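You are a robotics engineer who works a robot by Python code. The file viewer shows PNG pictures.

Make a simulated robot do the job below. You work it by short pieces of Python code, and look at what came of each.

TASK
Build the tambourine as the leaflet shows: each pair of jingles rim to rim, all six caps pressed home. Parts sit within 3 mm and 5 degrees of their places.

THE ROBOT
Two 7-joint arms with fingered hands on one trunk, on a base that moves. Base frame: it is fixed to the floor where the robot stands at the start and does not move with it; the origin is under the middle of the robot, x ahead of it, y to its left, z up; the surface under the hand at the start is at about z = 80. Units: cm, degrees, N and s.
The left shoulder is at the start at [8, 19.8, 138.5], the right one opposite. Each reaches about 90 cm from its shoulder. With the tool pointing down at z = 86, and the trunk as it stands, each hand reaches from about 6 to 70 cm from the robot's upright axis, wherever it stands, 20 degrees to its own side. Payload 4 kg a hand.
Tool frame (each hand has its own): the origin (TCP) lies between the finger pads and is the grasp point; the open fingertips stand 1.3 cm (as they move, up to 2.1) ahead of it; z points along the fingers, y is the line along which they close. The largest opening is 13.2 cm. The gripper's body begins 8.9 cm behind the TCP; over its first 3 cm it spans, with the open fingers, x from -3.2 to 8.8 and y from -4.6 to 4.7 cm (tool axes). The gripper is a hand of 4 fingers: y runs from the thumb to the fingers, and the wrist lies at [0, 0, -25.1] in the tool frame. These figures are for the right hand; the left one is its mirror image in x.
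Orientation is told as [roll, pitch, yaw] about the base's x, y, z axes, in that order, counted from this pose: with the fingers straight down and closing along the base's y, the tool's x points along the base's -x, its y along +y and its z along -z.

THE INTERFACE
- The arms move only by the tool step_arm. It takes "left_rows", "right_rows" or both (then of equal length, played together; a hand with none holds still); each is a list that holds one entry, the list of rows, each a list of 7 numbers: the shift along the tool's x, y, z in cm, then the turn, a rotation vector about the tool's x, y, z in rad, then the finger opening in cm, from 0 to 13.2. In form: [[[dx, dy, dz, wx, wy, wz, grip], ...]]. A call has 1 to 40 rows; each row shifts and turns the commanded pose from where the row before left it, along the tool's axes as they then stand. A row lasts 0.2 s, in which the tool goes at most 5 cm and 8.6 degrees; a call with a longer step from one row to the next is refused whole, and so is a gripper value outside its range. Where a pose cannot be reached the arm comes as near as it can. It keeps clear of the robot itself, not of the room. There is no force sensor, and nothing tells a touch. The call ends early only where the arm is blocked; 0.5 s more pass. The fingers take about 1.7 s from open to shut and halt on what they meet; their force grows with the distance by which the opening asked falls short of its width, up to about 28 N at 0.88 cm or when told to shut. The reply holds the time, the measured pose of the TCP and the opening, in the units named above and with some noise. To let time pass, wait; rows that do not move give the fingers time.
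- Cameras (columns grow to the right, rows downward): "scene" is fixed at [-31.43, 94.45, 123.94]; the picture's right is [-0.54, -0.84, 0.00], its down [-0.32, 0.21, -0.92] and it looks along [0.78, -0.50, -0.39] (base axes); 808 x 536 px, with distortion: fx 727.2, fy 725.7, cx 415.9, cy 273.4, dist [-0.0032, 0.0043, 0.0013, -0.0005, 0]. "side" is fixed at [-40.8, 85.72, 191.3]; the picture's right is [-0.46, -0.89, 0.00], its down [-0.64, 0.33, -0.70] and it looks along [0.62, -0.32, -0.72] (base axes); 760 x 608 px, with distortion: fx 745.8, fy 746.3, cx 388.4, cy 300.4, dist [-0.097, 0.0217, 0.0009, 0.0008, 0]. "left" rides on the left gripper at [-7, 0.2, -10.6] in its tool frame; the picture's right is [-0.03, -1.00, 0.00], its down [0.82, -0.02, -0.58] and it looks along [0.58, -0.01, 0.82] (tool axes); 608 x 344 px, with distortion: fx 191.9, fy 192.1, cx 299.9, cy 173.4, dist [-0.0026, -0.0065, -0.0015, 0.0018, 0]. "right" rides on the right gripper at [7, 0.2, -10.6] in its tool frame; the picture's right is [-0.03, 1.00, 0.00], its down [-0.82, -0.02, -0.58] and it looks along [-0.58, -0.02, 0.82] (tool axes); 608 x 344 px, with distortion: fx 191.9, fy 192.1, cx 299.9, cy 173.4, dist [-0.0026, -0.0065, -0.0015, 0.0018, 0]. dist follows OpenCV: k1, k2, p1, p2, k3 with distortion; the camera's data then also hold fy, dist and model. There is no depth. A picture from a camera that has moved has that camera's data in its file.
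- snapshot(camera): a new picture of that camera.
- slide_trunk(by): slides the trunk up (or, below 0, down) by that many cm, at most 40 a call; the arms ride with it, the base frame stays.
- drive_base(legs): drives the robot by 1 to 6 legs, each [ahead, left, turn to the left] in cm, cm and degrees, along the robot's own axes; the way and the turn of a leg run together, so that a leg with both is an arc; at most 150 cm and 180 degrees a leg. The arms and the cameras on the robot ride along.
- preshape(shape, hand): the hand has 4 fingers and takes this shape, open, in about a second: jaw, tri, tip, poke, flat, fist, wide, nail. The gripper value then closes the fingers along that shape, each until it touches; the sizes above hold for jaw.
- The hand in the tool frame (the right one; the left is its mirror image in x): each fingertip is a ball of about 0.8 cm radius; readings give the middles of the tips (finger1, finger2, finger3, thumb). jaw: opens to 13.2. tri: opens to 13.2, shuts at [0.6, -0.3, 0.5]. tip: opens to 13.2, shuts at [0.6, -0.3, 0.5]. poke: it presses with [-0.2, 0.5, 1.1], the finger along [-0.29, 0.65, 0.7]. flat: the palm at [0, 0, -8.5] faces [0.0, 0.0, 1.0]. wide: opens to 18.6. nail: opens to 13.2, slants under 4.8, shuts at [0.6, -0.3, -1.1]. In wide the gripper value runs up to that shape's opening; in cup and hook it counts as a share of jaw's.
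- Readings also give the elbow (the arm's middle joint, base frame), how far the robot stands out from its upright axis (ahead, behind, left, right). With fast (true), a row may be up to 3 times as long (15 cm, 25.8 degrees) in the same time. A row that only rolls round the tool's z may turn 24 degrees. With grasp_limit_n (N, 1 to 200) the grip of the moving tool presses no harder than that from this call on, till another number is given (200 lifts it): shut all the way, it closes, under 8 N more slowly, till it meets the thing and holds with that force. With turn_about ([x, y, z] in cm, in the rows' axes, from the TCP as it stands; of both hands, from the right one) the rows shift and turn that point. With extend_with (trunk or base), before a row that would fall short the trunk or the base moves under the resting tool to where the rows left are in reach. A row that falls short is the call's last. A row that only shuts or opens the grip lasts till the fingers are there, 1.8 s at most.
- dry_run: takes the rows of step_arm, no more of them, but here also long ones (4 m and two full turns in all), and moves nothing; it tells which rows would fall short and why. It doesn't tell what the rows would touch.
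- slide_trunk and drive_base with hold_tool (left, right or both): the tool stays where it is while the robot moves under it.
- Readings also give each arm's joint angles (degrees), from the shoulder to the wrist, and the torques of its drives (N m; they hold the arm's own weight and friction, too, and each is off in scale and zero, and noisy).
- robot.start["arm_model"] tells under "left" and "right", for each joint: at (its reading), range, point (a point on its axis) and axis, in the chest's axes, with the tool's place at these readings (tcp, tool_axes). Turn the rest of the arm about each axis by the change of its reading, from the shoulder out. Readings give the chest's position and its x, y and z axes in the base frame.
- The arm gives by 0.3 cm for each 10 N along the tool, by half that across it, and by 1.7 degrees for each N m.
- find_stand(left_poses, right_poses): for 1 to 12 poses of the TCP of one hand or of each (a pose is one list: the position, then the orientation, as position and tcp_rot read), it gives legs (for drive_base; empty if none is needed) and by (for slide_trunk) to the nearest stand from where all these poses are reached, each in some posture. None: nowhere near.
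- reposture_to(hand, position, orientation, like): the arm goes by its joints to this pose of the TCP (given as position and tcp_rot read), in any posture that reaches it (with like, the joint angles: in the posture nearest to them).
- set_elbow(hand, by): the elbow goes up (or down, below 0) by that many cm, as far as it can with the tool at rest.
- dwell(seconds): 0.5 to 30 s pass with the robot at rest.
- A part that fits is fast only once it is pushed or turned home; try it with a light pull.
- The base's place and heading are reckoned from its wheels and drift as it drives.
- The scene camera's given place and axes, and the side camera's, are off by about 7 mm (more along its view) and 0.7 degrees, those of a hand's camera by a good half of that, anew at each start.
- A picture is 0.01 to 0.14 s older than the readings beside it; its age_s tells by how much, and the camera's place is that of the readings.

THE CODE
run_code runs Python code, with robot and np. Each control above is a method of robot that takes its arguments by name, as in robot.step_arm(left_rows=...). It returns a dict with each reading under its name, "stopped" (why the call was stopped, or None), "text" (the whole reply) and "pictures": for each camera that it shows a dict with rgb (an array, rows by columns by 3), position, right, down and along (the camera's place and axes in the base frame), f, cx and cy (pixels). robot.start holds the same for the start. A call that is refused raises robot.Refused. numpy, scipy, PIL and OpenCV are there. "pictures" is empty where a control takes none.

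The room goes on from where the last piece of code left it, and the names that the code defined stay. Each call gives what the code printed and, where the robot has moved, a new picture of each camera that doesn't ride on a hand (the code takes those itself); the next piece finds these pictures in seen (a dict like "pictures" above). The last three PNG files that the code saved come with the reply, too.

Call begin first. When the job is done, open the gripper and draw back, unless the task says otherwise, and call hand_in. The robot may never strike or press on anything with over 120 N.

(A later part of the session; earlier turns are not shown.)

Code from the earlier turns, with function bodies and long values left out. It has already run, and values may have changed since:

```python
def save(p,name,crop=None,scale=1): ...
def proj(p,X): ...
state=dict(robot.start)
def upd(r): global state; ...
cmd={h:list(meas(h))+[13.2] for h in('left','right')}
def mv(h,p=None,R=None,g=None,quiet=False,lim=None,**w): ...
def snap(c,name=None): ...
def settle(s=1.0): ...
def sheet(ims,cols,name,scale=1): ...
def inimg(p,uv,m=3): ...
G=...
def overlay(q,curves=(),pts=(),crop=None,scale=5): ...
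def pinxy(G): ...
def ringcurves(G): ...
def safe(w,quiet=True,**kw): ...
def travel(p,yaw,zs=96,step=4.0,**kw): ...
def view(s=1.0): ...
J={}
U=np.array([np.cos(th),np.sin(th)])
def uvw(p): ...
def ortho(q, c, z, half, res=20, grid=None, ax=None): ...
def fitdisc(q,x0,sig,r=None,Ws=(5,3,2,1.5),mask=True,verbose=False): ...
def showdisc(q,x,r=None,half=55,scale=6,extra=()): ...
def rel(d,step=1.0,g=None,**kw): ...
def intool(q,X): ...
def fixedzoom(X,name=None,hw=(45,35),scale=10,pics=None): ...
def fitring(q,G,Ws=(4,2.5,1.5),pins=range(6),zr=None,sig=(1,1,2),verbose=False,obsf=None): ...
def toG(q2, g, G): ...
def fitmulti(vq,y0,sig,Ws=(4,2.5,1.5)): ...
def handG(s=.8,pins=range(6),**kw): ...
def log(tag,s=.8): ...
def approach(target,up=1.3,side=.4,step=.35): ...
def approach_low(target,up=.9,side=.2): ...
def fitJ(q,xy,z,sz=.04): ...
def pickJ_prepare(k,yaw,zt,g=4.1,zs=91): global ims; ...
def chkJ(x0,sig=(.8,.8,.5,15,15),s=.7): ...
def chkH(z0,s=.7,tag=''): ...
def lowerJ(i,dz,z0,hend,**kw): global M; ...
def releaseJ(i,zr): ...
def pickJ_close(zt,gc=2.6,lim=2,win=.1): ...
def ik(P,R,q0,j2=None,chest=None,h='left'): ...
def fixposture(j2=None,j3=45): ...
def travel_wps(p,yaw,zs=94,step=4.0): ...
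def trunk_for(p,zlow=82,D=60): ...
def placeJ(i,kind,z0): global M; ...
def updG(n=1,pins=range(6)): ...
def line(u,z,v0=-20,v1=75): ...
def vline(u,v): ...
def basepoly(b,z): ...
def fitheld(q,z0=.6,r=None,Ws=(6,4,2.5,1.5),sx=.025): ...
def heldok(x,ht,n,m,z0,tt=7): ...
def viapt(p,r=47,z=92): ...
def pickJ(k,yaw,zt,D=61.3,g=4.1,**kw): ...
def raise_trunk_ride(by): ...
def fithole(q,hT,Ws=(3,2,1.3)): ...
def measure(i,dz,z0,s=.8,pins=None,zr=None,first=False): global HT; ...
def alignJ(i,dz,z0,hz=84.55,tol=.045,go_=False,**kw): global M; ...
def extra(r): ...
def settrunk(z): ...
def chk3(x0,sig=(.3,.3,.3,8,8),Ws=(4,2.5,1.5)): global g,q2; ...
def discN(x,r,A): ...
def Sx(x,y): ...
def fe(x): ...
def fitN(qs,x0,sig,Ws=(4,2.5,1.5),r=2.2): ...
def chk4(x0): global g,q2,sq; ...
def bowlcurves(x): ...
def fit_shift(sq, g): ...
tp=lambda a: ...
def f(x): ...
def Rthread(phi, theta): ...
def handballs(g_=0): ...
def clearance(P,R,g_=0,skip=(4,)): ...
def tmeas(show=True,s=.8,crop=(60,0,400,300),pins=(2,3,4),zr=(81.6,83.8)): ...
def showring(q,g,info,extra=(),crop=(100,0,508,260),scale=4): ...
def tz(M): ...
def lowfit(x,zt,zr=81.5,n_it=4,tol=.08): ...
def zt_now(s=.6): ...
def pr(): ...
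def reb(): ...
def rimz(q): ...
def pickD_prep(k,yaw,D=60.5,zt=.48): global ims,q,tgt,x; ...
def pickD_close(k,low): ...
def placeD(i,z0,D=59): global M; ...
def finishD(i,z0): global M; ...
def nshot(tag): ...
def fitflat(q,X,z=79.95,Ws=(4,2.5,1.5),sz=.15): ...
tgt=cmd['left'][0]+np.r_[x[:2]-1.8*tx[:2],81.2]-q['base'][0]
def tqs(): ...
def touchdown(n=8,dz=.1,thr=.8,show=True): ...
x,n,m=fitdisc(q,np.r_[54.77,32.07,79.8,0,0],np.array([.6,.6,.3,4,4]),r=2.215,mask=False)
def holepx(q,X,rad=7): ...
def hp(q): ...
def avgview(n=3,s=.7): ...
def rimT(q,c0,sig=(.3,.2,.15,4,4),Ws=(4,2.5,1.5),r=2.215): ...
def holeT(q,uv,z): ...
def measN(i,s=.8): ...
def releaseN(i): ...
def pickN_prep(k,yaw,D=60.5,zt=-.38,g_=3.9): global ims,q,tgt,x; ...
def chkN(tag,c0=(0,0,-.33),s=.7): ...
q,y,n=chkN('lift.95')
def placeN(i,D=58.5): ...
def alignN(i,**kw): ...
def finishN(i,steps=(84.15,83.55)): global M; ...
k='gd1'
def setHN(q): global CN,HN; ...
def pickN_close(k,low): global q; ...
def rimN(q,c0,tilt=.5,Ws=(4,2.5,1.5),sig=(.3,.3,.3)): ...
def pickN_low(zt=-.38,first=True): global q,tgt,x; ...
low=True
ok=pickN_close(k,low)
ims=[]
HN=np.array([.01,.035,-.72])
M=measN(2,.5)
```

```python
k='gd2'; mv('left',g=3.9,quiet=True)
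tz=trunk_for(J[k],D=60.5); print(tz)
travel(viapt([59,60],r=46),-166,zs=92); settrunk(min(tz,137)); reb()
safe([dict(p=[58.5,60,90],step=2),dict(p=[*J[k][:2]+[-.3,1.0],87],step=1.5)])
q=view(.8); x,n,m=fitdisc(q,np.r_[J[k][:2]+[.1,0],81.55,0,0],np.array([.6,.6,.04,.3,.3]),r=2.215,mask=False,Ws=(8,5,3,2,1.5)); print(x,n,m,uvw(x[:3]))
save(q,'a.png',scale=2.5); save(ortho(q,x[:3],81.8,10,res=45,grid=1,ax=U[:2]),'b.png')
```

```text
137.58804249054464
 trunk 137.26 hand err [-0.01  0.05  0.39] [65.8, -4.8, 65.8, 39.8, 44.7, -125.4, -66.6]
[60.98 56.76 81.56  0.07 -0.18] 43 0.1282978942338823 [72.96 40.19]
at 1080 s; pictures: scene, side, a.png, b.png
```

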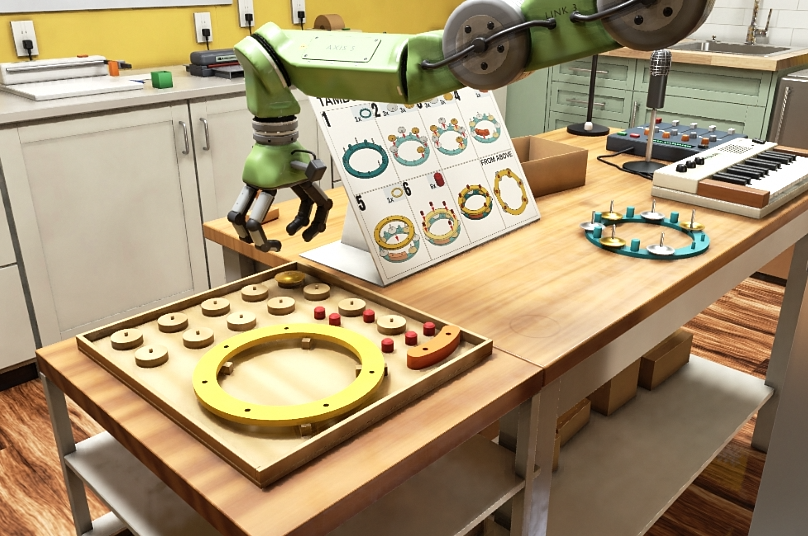

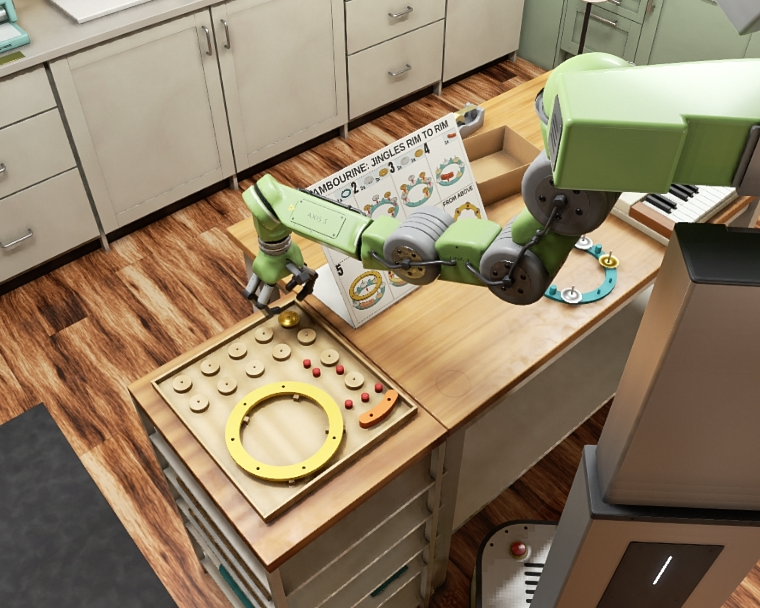

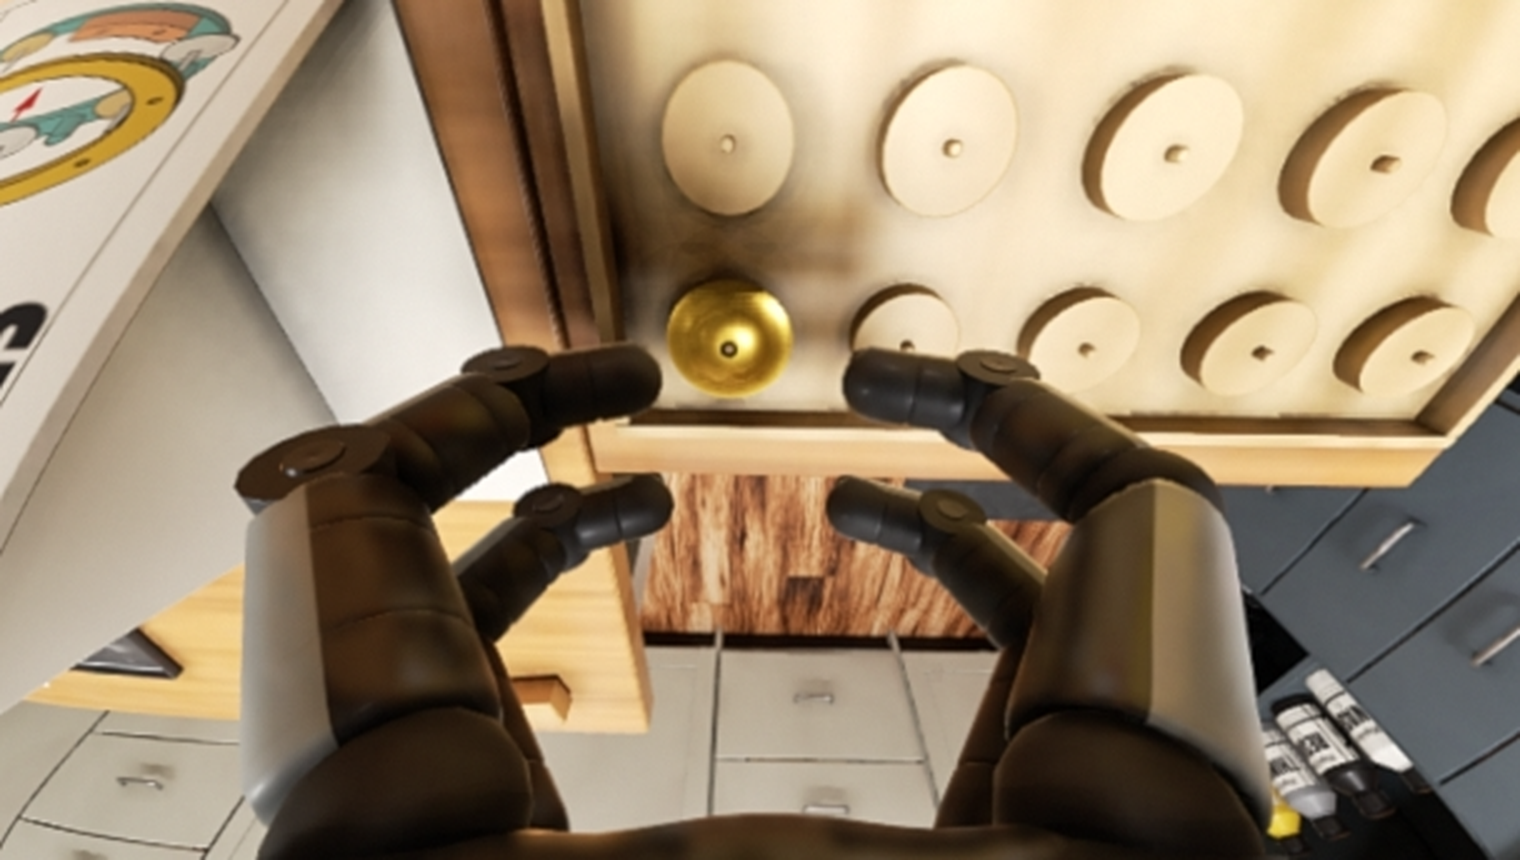

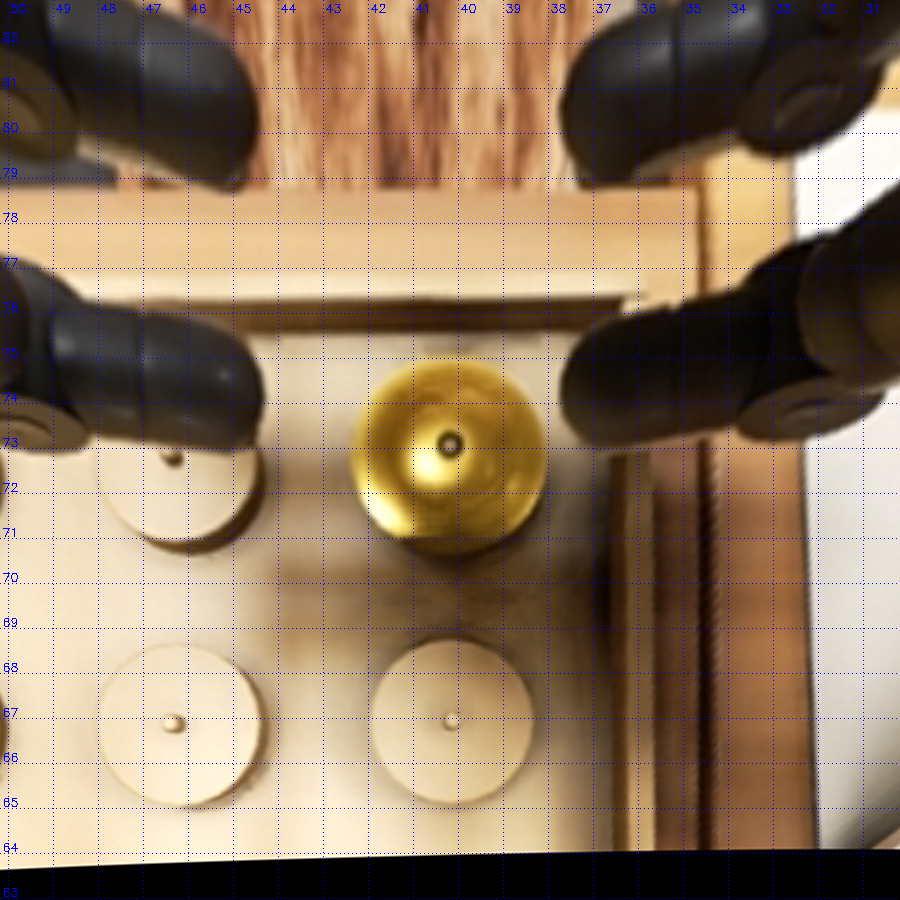

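```python
mv('left',g=3.55,quiet=True); ims=[]
tgt=cmd['left'][0]+np.r_[x[:2],82.5]-q['base'][0]
approach_low(tgt); q=avgview(3,.8); y,x,n,n0=rimN(q,intool(q,x[:3])); print(y,n,n0,tqs(),state['left_fingertips'])
tgt=tgt+q['base'][1]@np.array([y[0]-.01,y[1],0])*.9+[0,0,-(y[2]-.2)]
approach_low(tgt); q=avgview(3,.8); y,x,n,n0=rimN(q,intool(q,x[:3])); t0=tqs(); print(y,n,n0,t0)
ims.append(showdisc(q,x,r=2.215,half=70,scale=4))
for zt in (-.1,-.3):
    tgt=tgt+q['base'][1]@np.array([y[0]-.01,y[1],0])*.7+[0,0,-(y[2]-zt)]
    approach_low(tgt); q=avgview(3,.8); y,x,n,n0=rimN(q,intool(q,x[:3])); print(y,n,n0,tqs()-t0,q['base'][0],np.array(state['left_fingertips'])[:,1:].T.ravel())
    ims.append(showdisc(q,x,r=2.215,half=70,scale=4))
    if (tqs()-t0)[1:].sum()<-.7: break
sheet(ims,3,'a.png'); fixedzoom(x[:3],'b.png',hw=(60,40),scale=7)
```

```text
[-0.1   0.04  1.02  0.19  0.2 ] 36 49 [18.82 13.73  5.15] [[-1.79, 2.6, -1.04], [1.83, 2.57, -1.18], [1.81, -2.6, -1.05], [-1.76, -2.67, -1.13]]
[-0.02  0.09  0.24  0.29 -0.01] 43 48 [19.   13.64  5.11]
[-0.09 -0.16 -0.24  0.18 -0.37] 34 40 [-0.08 -0.04  0.01] [61.03 56.69 81.32] [ 2.6   2.57 -2.6  -2.67 -1.04 -1.18 -1.05 -1.13]
[ 0.09  0.09 -0.26  0.04 -0.2 ] 37 45 [-0.03 -0.04  0.  ] [60.9  56.92 81.3 ] [ 2.6   2.57 -2.6  -2.67 -1.04 -1.18 -1.05 -1.13]
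at 1089 s; pictures: scene, side, a.png, b.png
```

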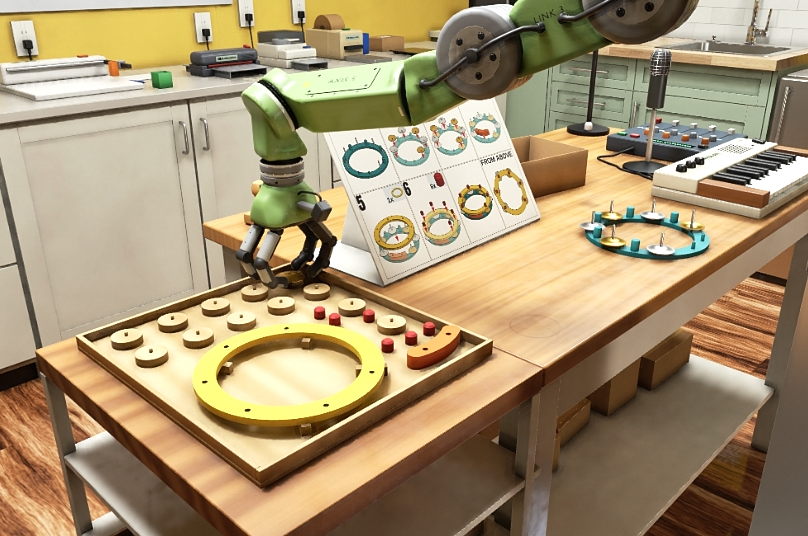

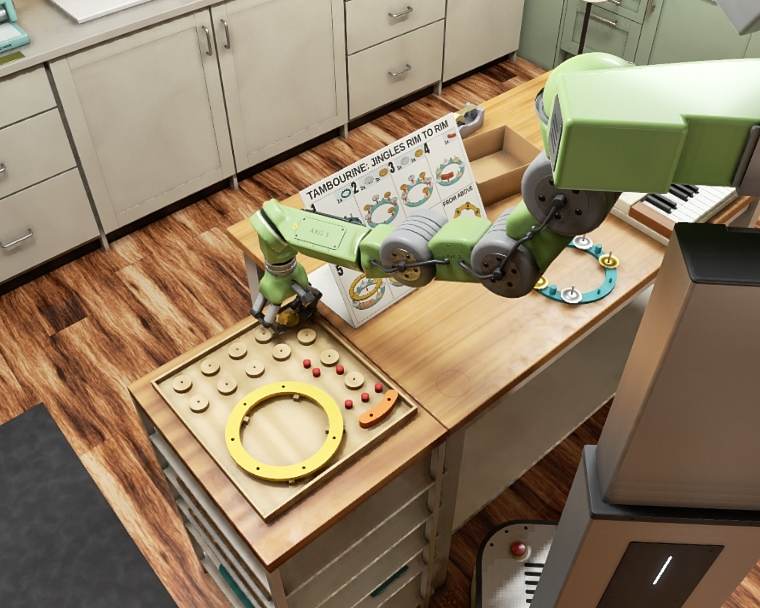

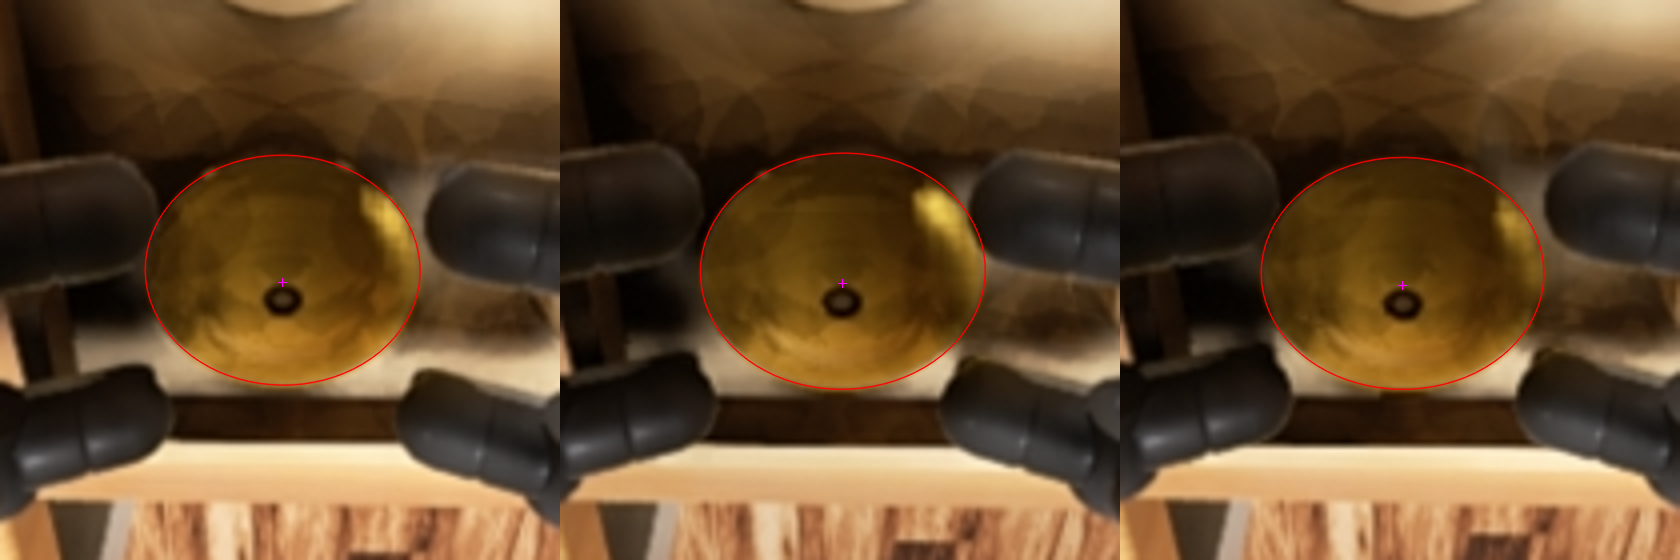

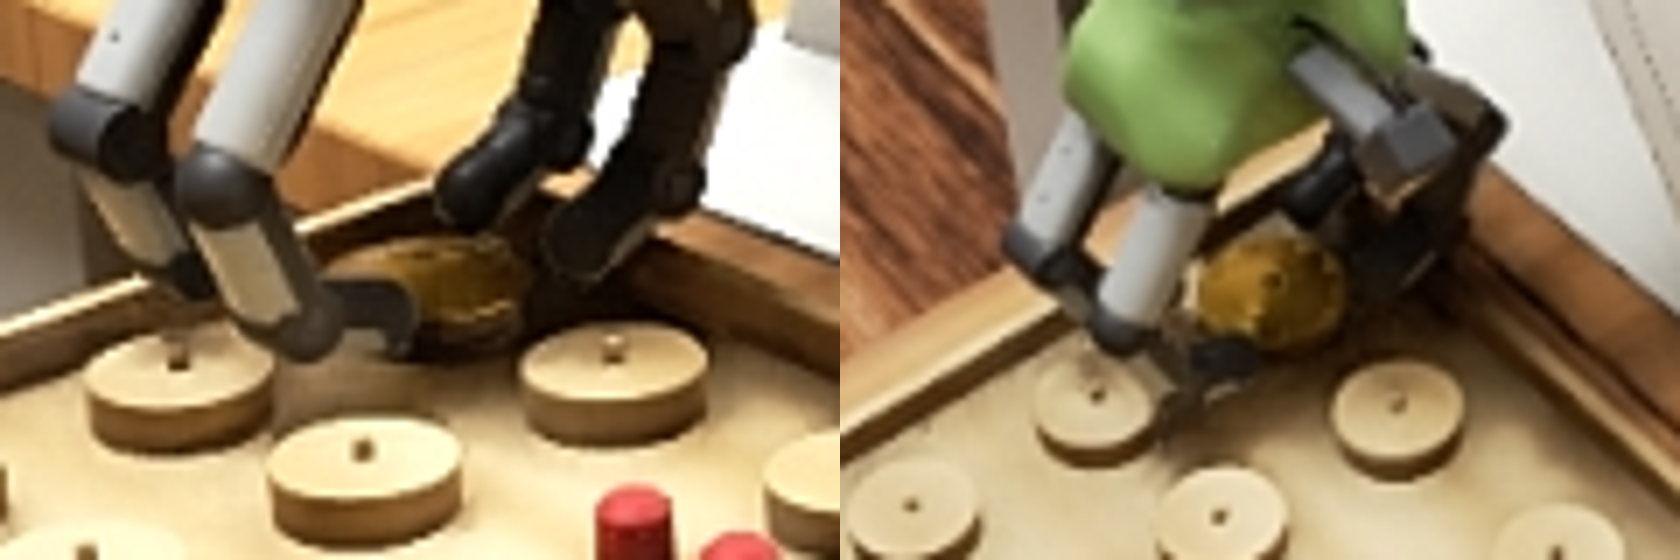

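```python
ims=[]
for it in range(4):
    tgt=tgt+q['base'][1]@np.array([y[0]-.01,y[1]-.02,0])*.4+[0,0,-(y[2]+.36)*.8]
    approach_low(tgt); q=avgview(3,.8); y,x,n,n0=rimN(q,intool(q,x[:3])); print(y,n,n0,tqs()-t0,q['base'][0],np.array(state['left_fingertips'])[:,1:].T.ravel())
    if (tqs()-t0)[1:].sum()<-.7 or (abs(y[2]+.36)<.05 and np.hypot(y[0],y[1])<.1): break
ims.append(showdisc(q,x,r=2.215,half=70,scale=4)); sheet(ims,3,'a.png')
```

```text
[ 0.04 -0.02 -0.43  0.17 -0.41] 41 44 [-0.69 -0.56 -0.28] [60.95 56.74 81.17] [ 2.6   2.57 -2.6  -2.67 -1.04 -1.18 -1.05 -1.13]
at 1091 s; pictures: scene, side, a.png
```

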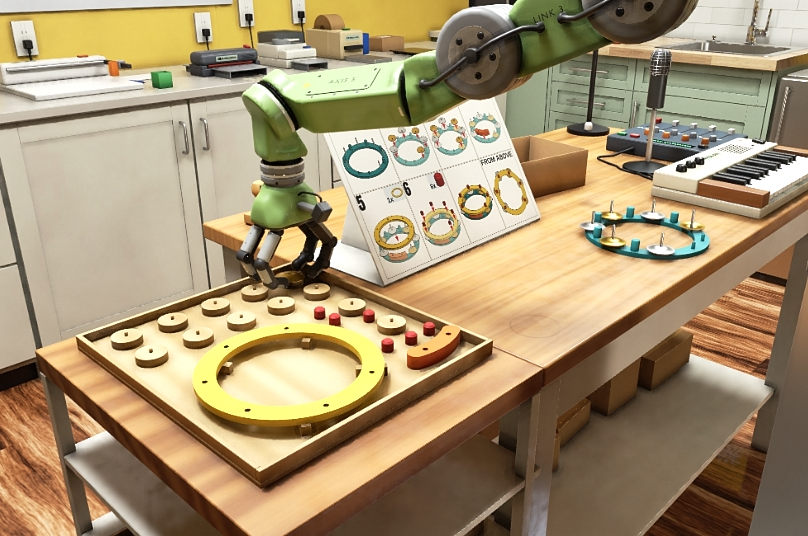

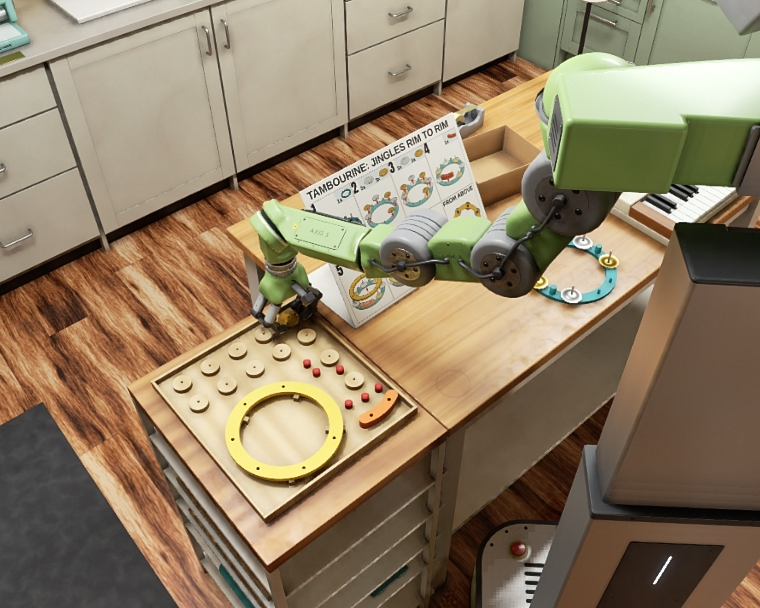

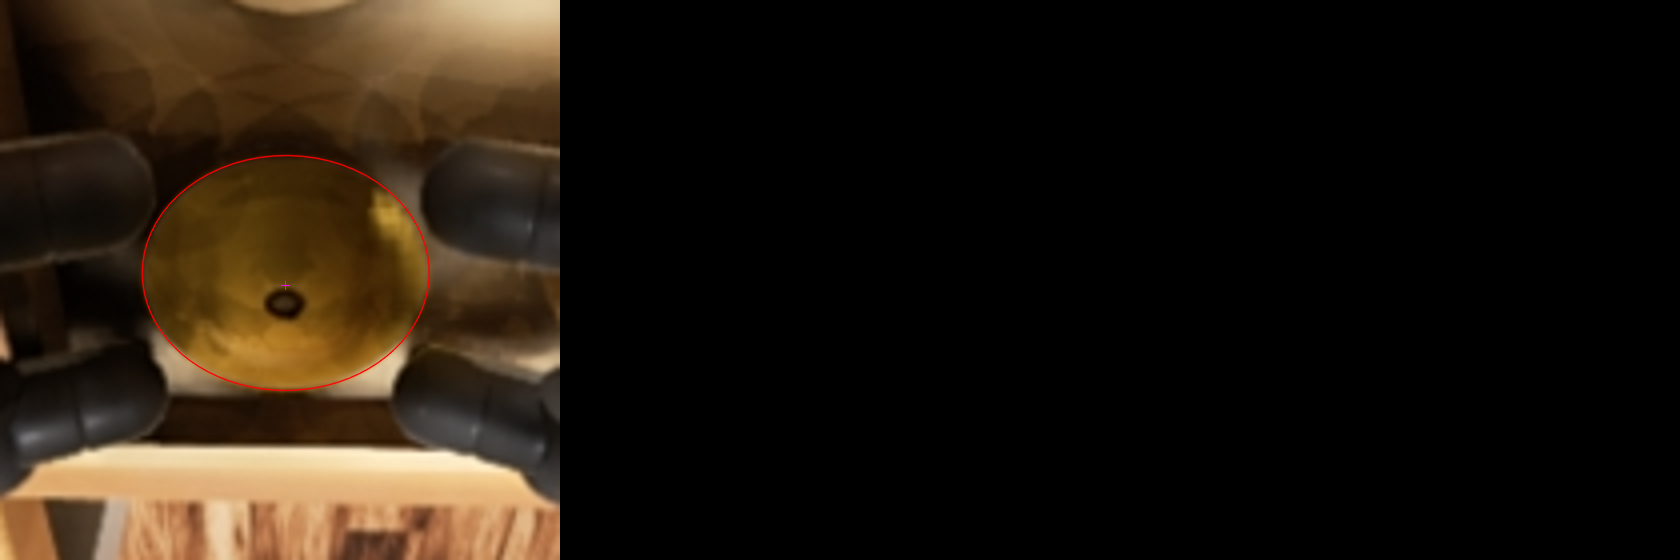

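```python
ims=[]; tgt=tgt+[0,0,.05]
approach_low(tgt); q=avgview(3,.8); y,x,n,n0=rimN(q,intool(q,x[:3])); print(y,n,n0,tqs()-t0)
if y[2]<-.28 and np.hypot(y[0],y[1])<.14:
    mv('left',g=3.0,lim=2,quiet=True); settle(.5)
    mv('left',g=1.9,lim=2,quiet=True); q,y,n=chkN('closed')
    rel([0,0,.35],.12); q,y,n=chkN('lift.35')
    rel([0,0,.6],.2); q,y,n=chkN('lift.95'); print(setHN(q))
    sheet(ims,4,'a.png')
```

```text
[ 0.02 -0.01 -0.34  0.06 -0.11] 36 44 [ 0.03 -0.06  0.01]
closed 2.29 [ 1.79  1.96 -1.94 -1.89 -1.24 -1.14 -1.12 -1.2 ] hand [60.89 56.76 81.31] rim [ 0.02 -0.   -0.37 -0.34 -0.42] 25 25
lift.35 2.26 [ 1.81  1.96 -1.94 -1.86 -1.1  -1.14 -1.12 -1.1 ] hand [60.93 56.72 81.56] rim [ 0.01 -0.   -0.35 -0.51 -0.57] 29 30
lift.95 2.26 [ 1.81  1.96 -1.94 -1.86 -1.1  -1.14 -1.12 -1.1 ] hand [60.88 56.71 82.17] rim [ 0.03 -0.01 -0.23 -0.73 -3.42] 32 32
hole px [300.4  178.56] HN [ 0.01  0.02 -0.85]
True
at 1100 s; pictures: scene, side, a.png
```

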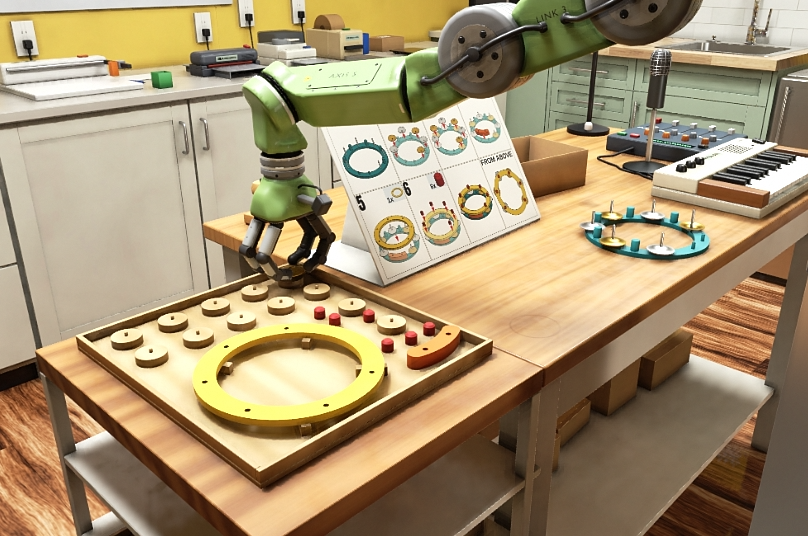

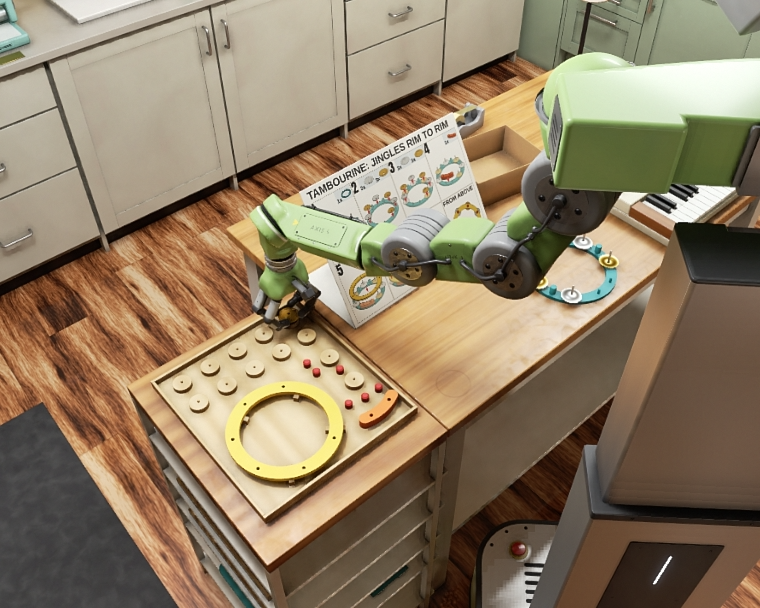

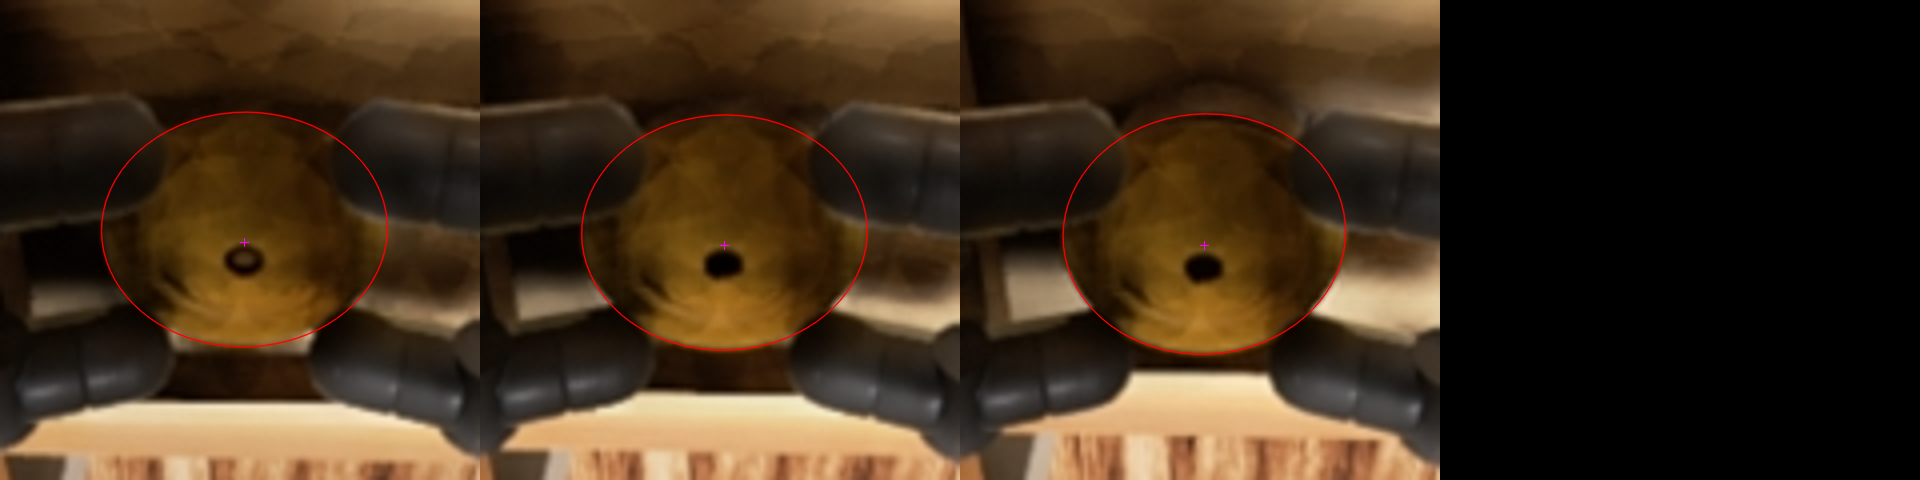

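```python
ims=[]; rel([0,0,3],1.2)
safe([dict(p=[58.5,60,90],step=2),dict(p=viapt([59,60],r=46),step=2.5)]); settrunk(139.5); reb()
HN=np.array([.015,.02,-.77]); CN=HN+[0,0,.49]
print(placeN(5)); sheet(ims,4,'a.png'); print(state['left_fingertips'])
```

```text
trunk 138.81 hand err [ 0.03 -0.34  0.06] [65.4, -4.6, 64.4, 37.8, 41.7, -120.3, -69.3]
 trunk 134.34 hand err [ 0.06 -0.29  0.37] [-24.5, 16.3, 56.2, 20.6, 36.9, -112.9, -13.4]
[-24.5, 17.0, 50.5, 22.0, 34.4, -108.0, -15.9] [27.98, 12.26, 114.66]
 rim [ 0.02  0.05 -0.33 -0.18  0.36] 26 27 | z 86.43 pin-hole [-0.14 -0.03] | ring [-0.24 -0.01  0.45 -0.04] 0.07
 rim [ 0.06  0.05 -0.27 -0.51  0.47] 27 28 | z 84.59 pin-hole [-0.09 -0.04] | ring [-0.14 -0.02  0.38 -0.02] 0.05
 rim [ 0.02  0.06 -0.32 -0.34  0.73] 29 30 | z 84.57 pin-hole [0.02 0.02] | ring [-0.19 -0.03  0.41 -0.01] 0.04
True
[[-1.86, 1.73, -1.08], [1.78, 1.79, -1.12], [1.75, -1.76, -1.13], [-1.8, -1.76, -1.15]]
at 1122 s; pictures: scene, side, a.png
```

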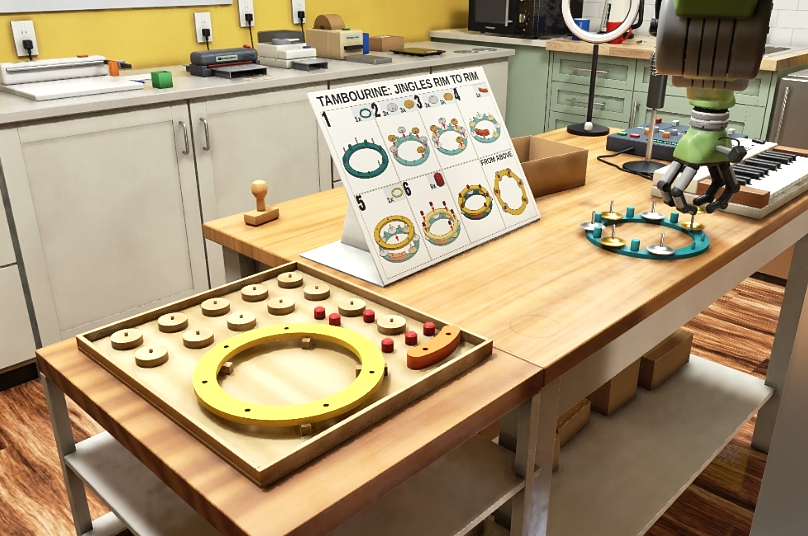

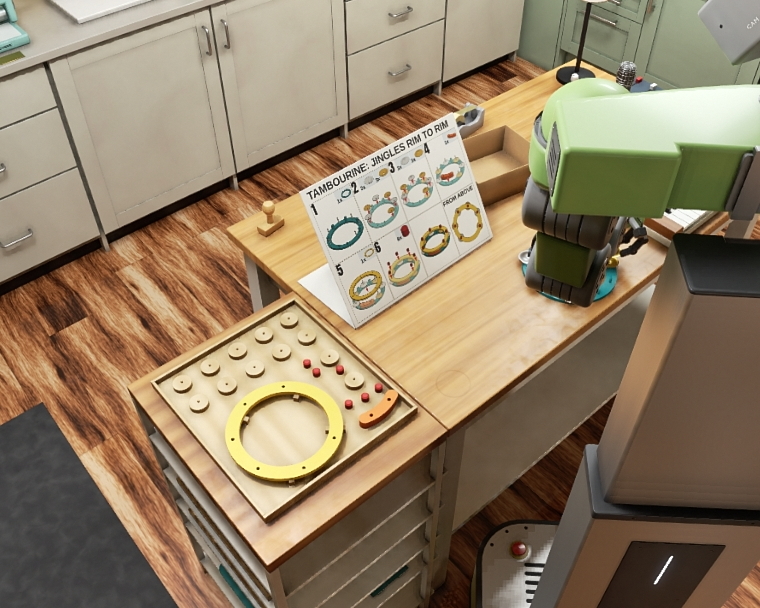

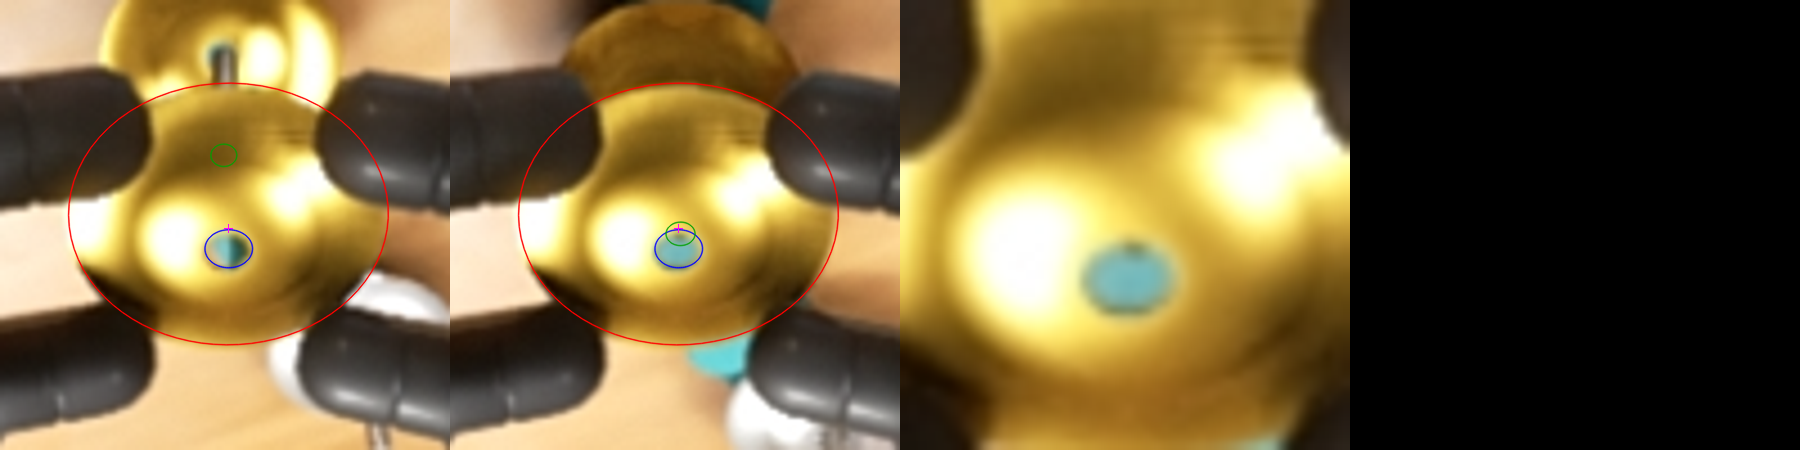

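```python
ims=[]; HN=holeT(M['q'],[299.85,178.6],-.8); CN=HN+[0,0,.49]; print(HN)
ok=alignN(5); print(ok)
if ok: print(finishN(5))
sheet(ims,4,'a.png')
```

```text
[ 0.05  0.05 -0.8 ]
 rim [ 0.02  0.07 -0.32 -0.07  0.7 ] 27 28 | z 84.6 pin-hole [-0.    0.06] | ring [-0.19 -0.03  0.41 -0.01] 0.06
 rim [ 0.05  0.06 -0.28 -0.4   0.51] 27 28 | z 84.69 pin-hole [-0.04 -0.03] | ring [-0.17 -0.11  0.33 -0.04] 0.06
 rim [ 0.05  0.06 -0.28 -0.49  0.31] 26 26 | z 84.6 pin-hole [ 0.09 -0.05] | ring [-0.14 -0.12  0.37  0.02] 0.07
 rim [ 0.06  0.06 -0.26 -0.05  0.17] 27 27 | z 84.59 pin-hole [ 0.05 -0.  ] | ring [-0.19 -0.12  0.35  0.02] 0.07
 rim [ 0.05  0.06 -0.27 -0.37  0.35] 26 26 | z 84.51 pin-hole [-0.03 -0.07] | ring [-0.26 -0.09  0.38 -0.  ] 0.05
 rim [ 0.06  0.06 -0.26 -0.07  0.36] 26 26 | z 84.64 pin-hole [ 0.03 -0.  ] | ring [-0.14 -0.03  0.3  -0.07] 0.07
True
 rim [ 0.03  0.06 -0.31 -0.74  0.89] 23 24 | z 84.11 pin-hole [-0.    0.01] | ring [-0.11 -0.03  0.38 -0.06] 0.05
 rim [ 0.05  0.06 -0.28 -0.54  0.53] 24 25 | z 83.48 pin-hole [0.03 0.02] | ring [-0.16 -0.15  0.48 -0.06] 0.08
 rim [ 0.12  0.09 -0.2  -1.29 -0.64] 21 21 | z 82.98 pin-hole [-0.03  0.05] | ring [-0.17 -0.06  0.38 -0.11] 0.07
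placed 5 [ 0.   -0.04] [81.25 -0.22 -1.08] 66 0.07
 trunk 139.29 hand err [-0.   -0.06  0.09] [-24.7, 17.9, 50.4, 17.1, 31.7, -102.3, -18.4]
True
at 1148 s; pictures: scene, side, a.png
```

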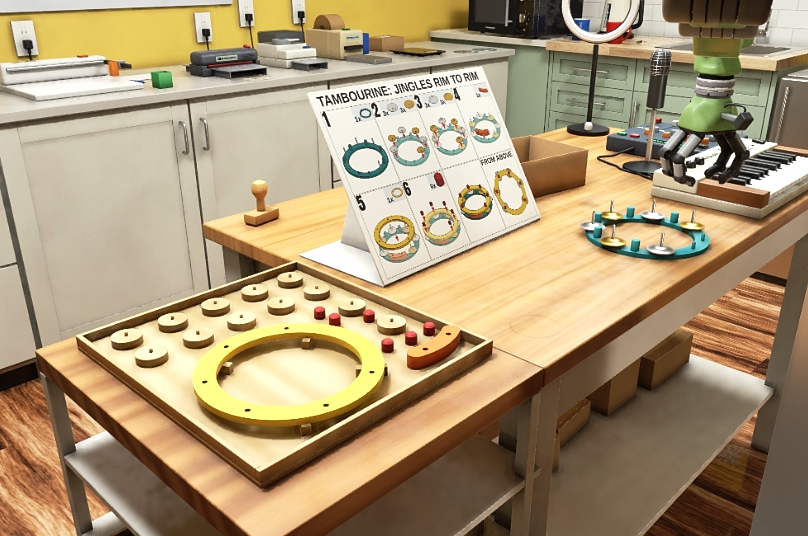

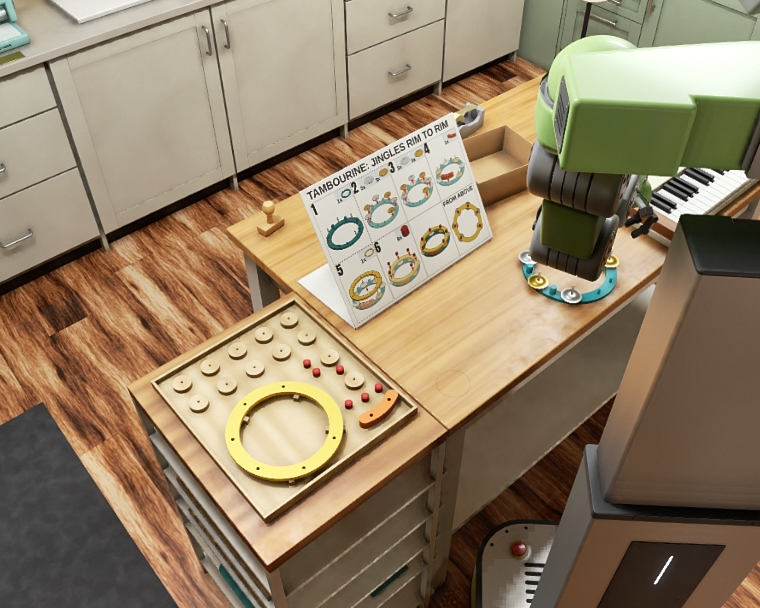

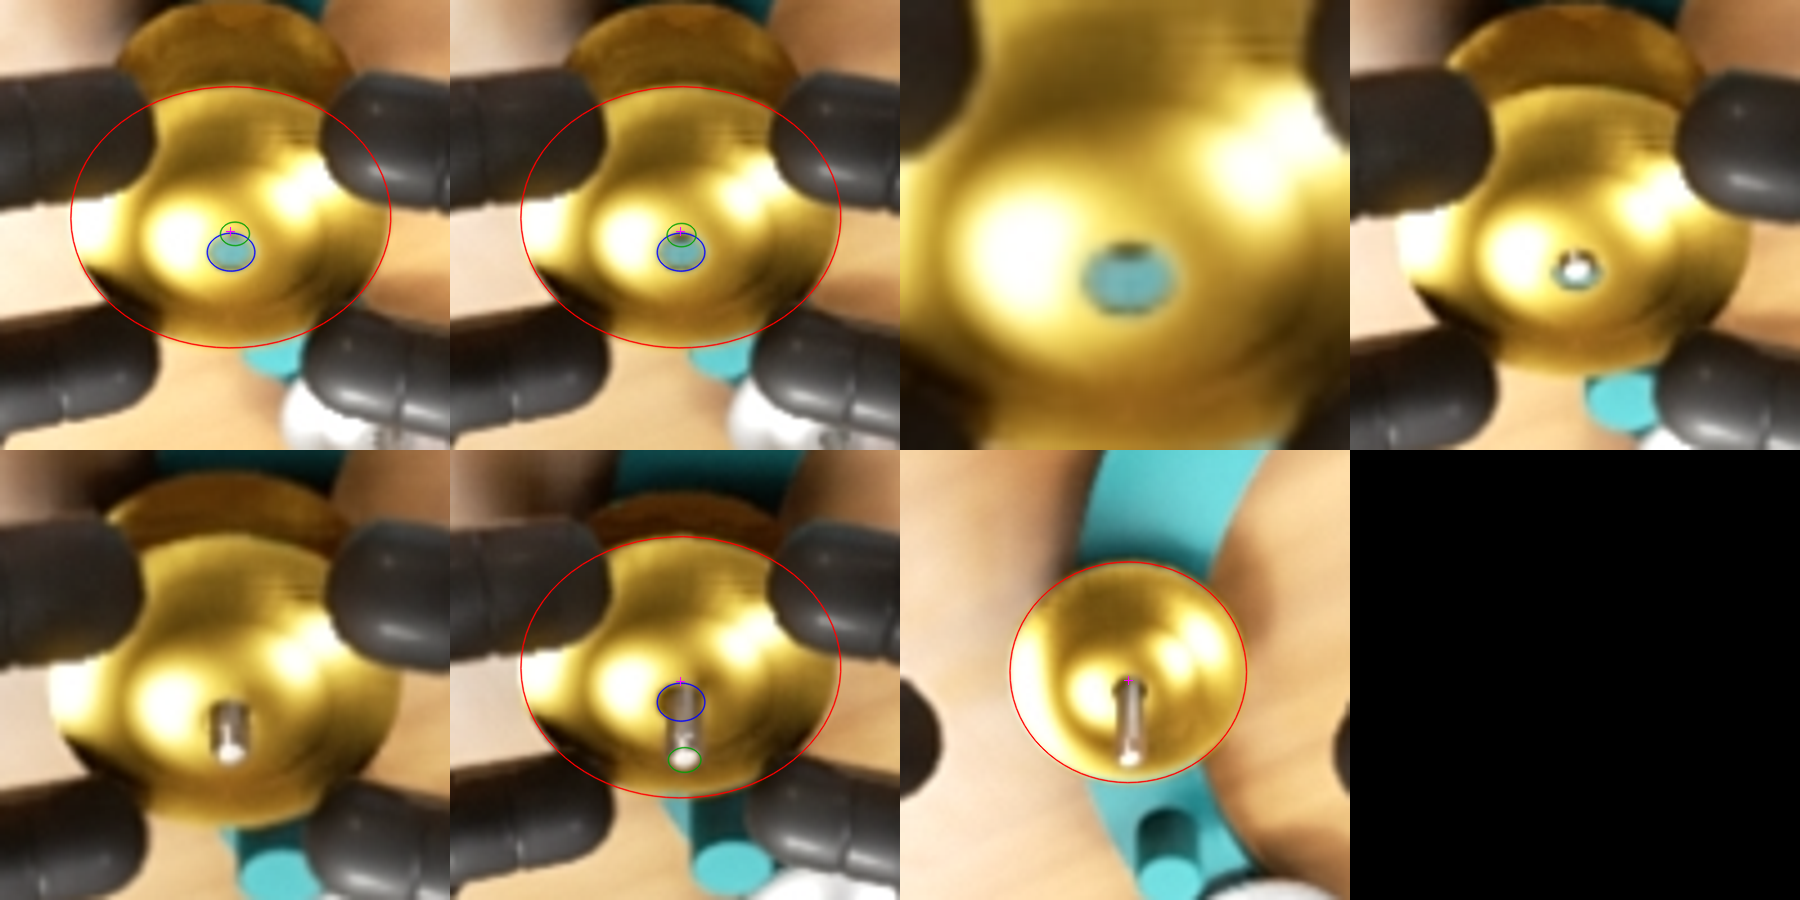

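```python
rel([0,0,2],2)
upd(robot.preshape(shape='jaw',hand='left')); cmd['left'][2]=13.2
G['c']=np.array([48.17,-4.18]); G['a']=20.0
VQ=[]
for p,yw in (([44.5,-5,88.5],-166),([47,-1,88.5],-230),([47,-7,88.5],-100),([41,-7.5,88],-160)):
    travel(p,yw,zs=89.5,step=3); q=avgview(2,.9); q2,g,info=fitring(q,G,zr=(82.3,83.9),verbose=True); VQ.append(toG(q2,g,G))
for i in range(6):
    vs=[v for v in VQ if inimg(v,proj(v,np.r_[pinxy(G)[i],81.3]),25).all()]
    y=fitmulti(vs,np.r_[pinxy(G)[i],81.3,0,0,2.21],np.array([.2,.2,.3,6,6,.04])); print(i,len(vs),y[:2]-pinxy(G)[i],y[2:])
sheet([overlay(v,ringcurves(G),crop=(120,0,480,344),scale=2.7) for v in VQ],2,'a.png')
s=np.mean([snap('scene')['rgb'] for _ in range(4)],0).astype(np.uint8); save(s,'b.png',crop=(570,190,720,270),scale=12)
```

```text
ring [-0.08  0.02 -0.17  0.09  0.    0.01] sd [0.01 0.01 0.09 0.01 0.06 0.06] {'Riw': 27, 'pin': 26, 'Roo': 31, 'Rio': 24} 0.059
ring [ 0.02 -0.03 -0.07 -0.   -0.01 -0.01] sd [0.01 0.01 0.1  0.01 0.06 0.07] {'Riw': 30, 'pin': 17, 'Roo': 44, 'Rio': 7} 0.052
ring [-0.01 -0.   -0.15  0.03  0.04  0.01] sd [0.01 0.01 0.1  0.01 0.06 0.06] {'Riw': 28, 'pin': 18, 'Roo': 50, 'Rio': 10} 0.055
ring [ 0.   -0.03 -0.09 -0.05 -0.02  0.04] sd [0.01 0.01 0.1  0.02 0.06 0.06] {'Roo': 14, 'Row': 5, 'Riw': 23, 'Rio': 27, 'pin': 28} 0.066
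0 4 [-0.02 -0.03] [81.36  2.35 -0.68  2.21]
1 4 [-0.    0.02] [81.24 -2.12  1.17  2.23]
2 4 [-0.04  0.  ] [81.34  0.93 -1.17  2.2 ]
3 4 [-0.06 -0.  ] [81.36 -0.07 -0.64  2.2 ]
4 4 [0.   0.04] [81.32  0.16 -1.9   2.19]
5 4 [-0.   -0.02] [81.35 -1.05 -0.73  2.19]
at 1164 s; pictures: scene, side, a.png, b.png
```

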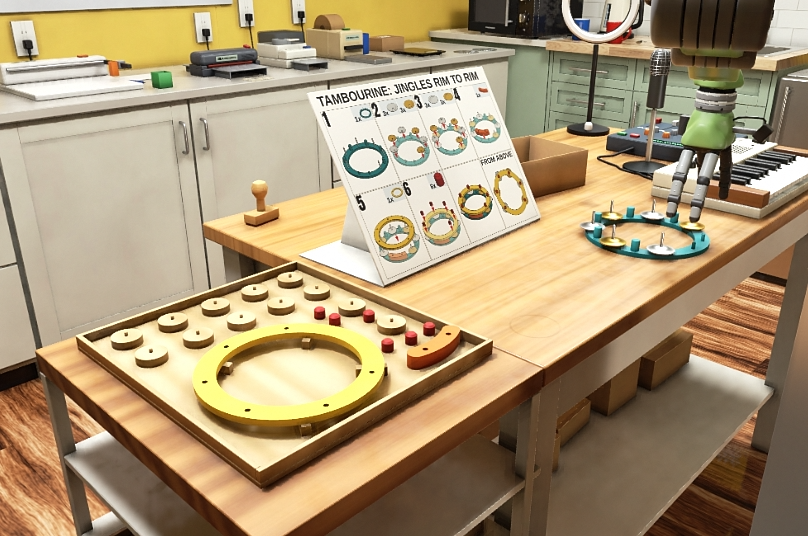

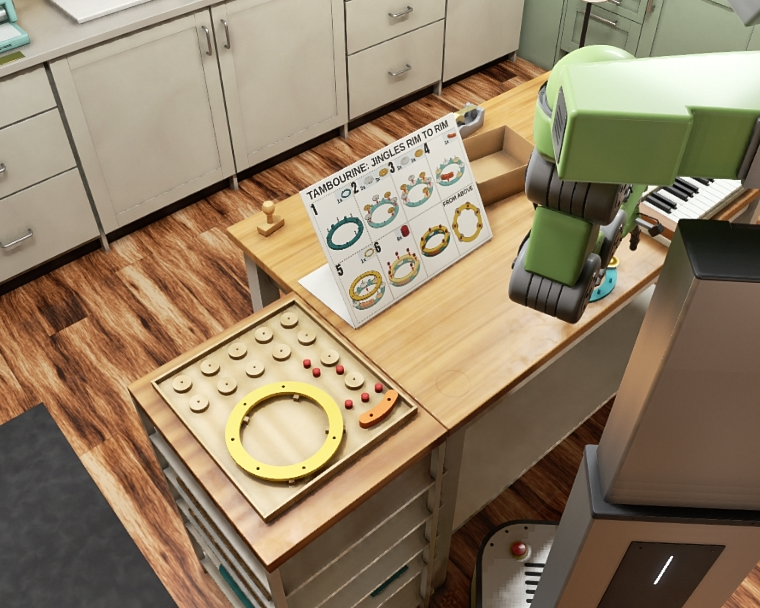

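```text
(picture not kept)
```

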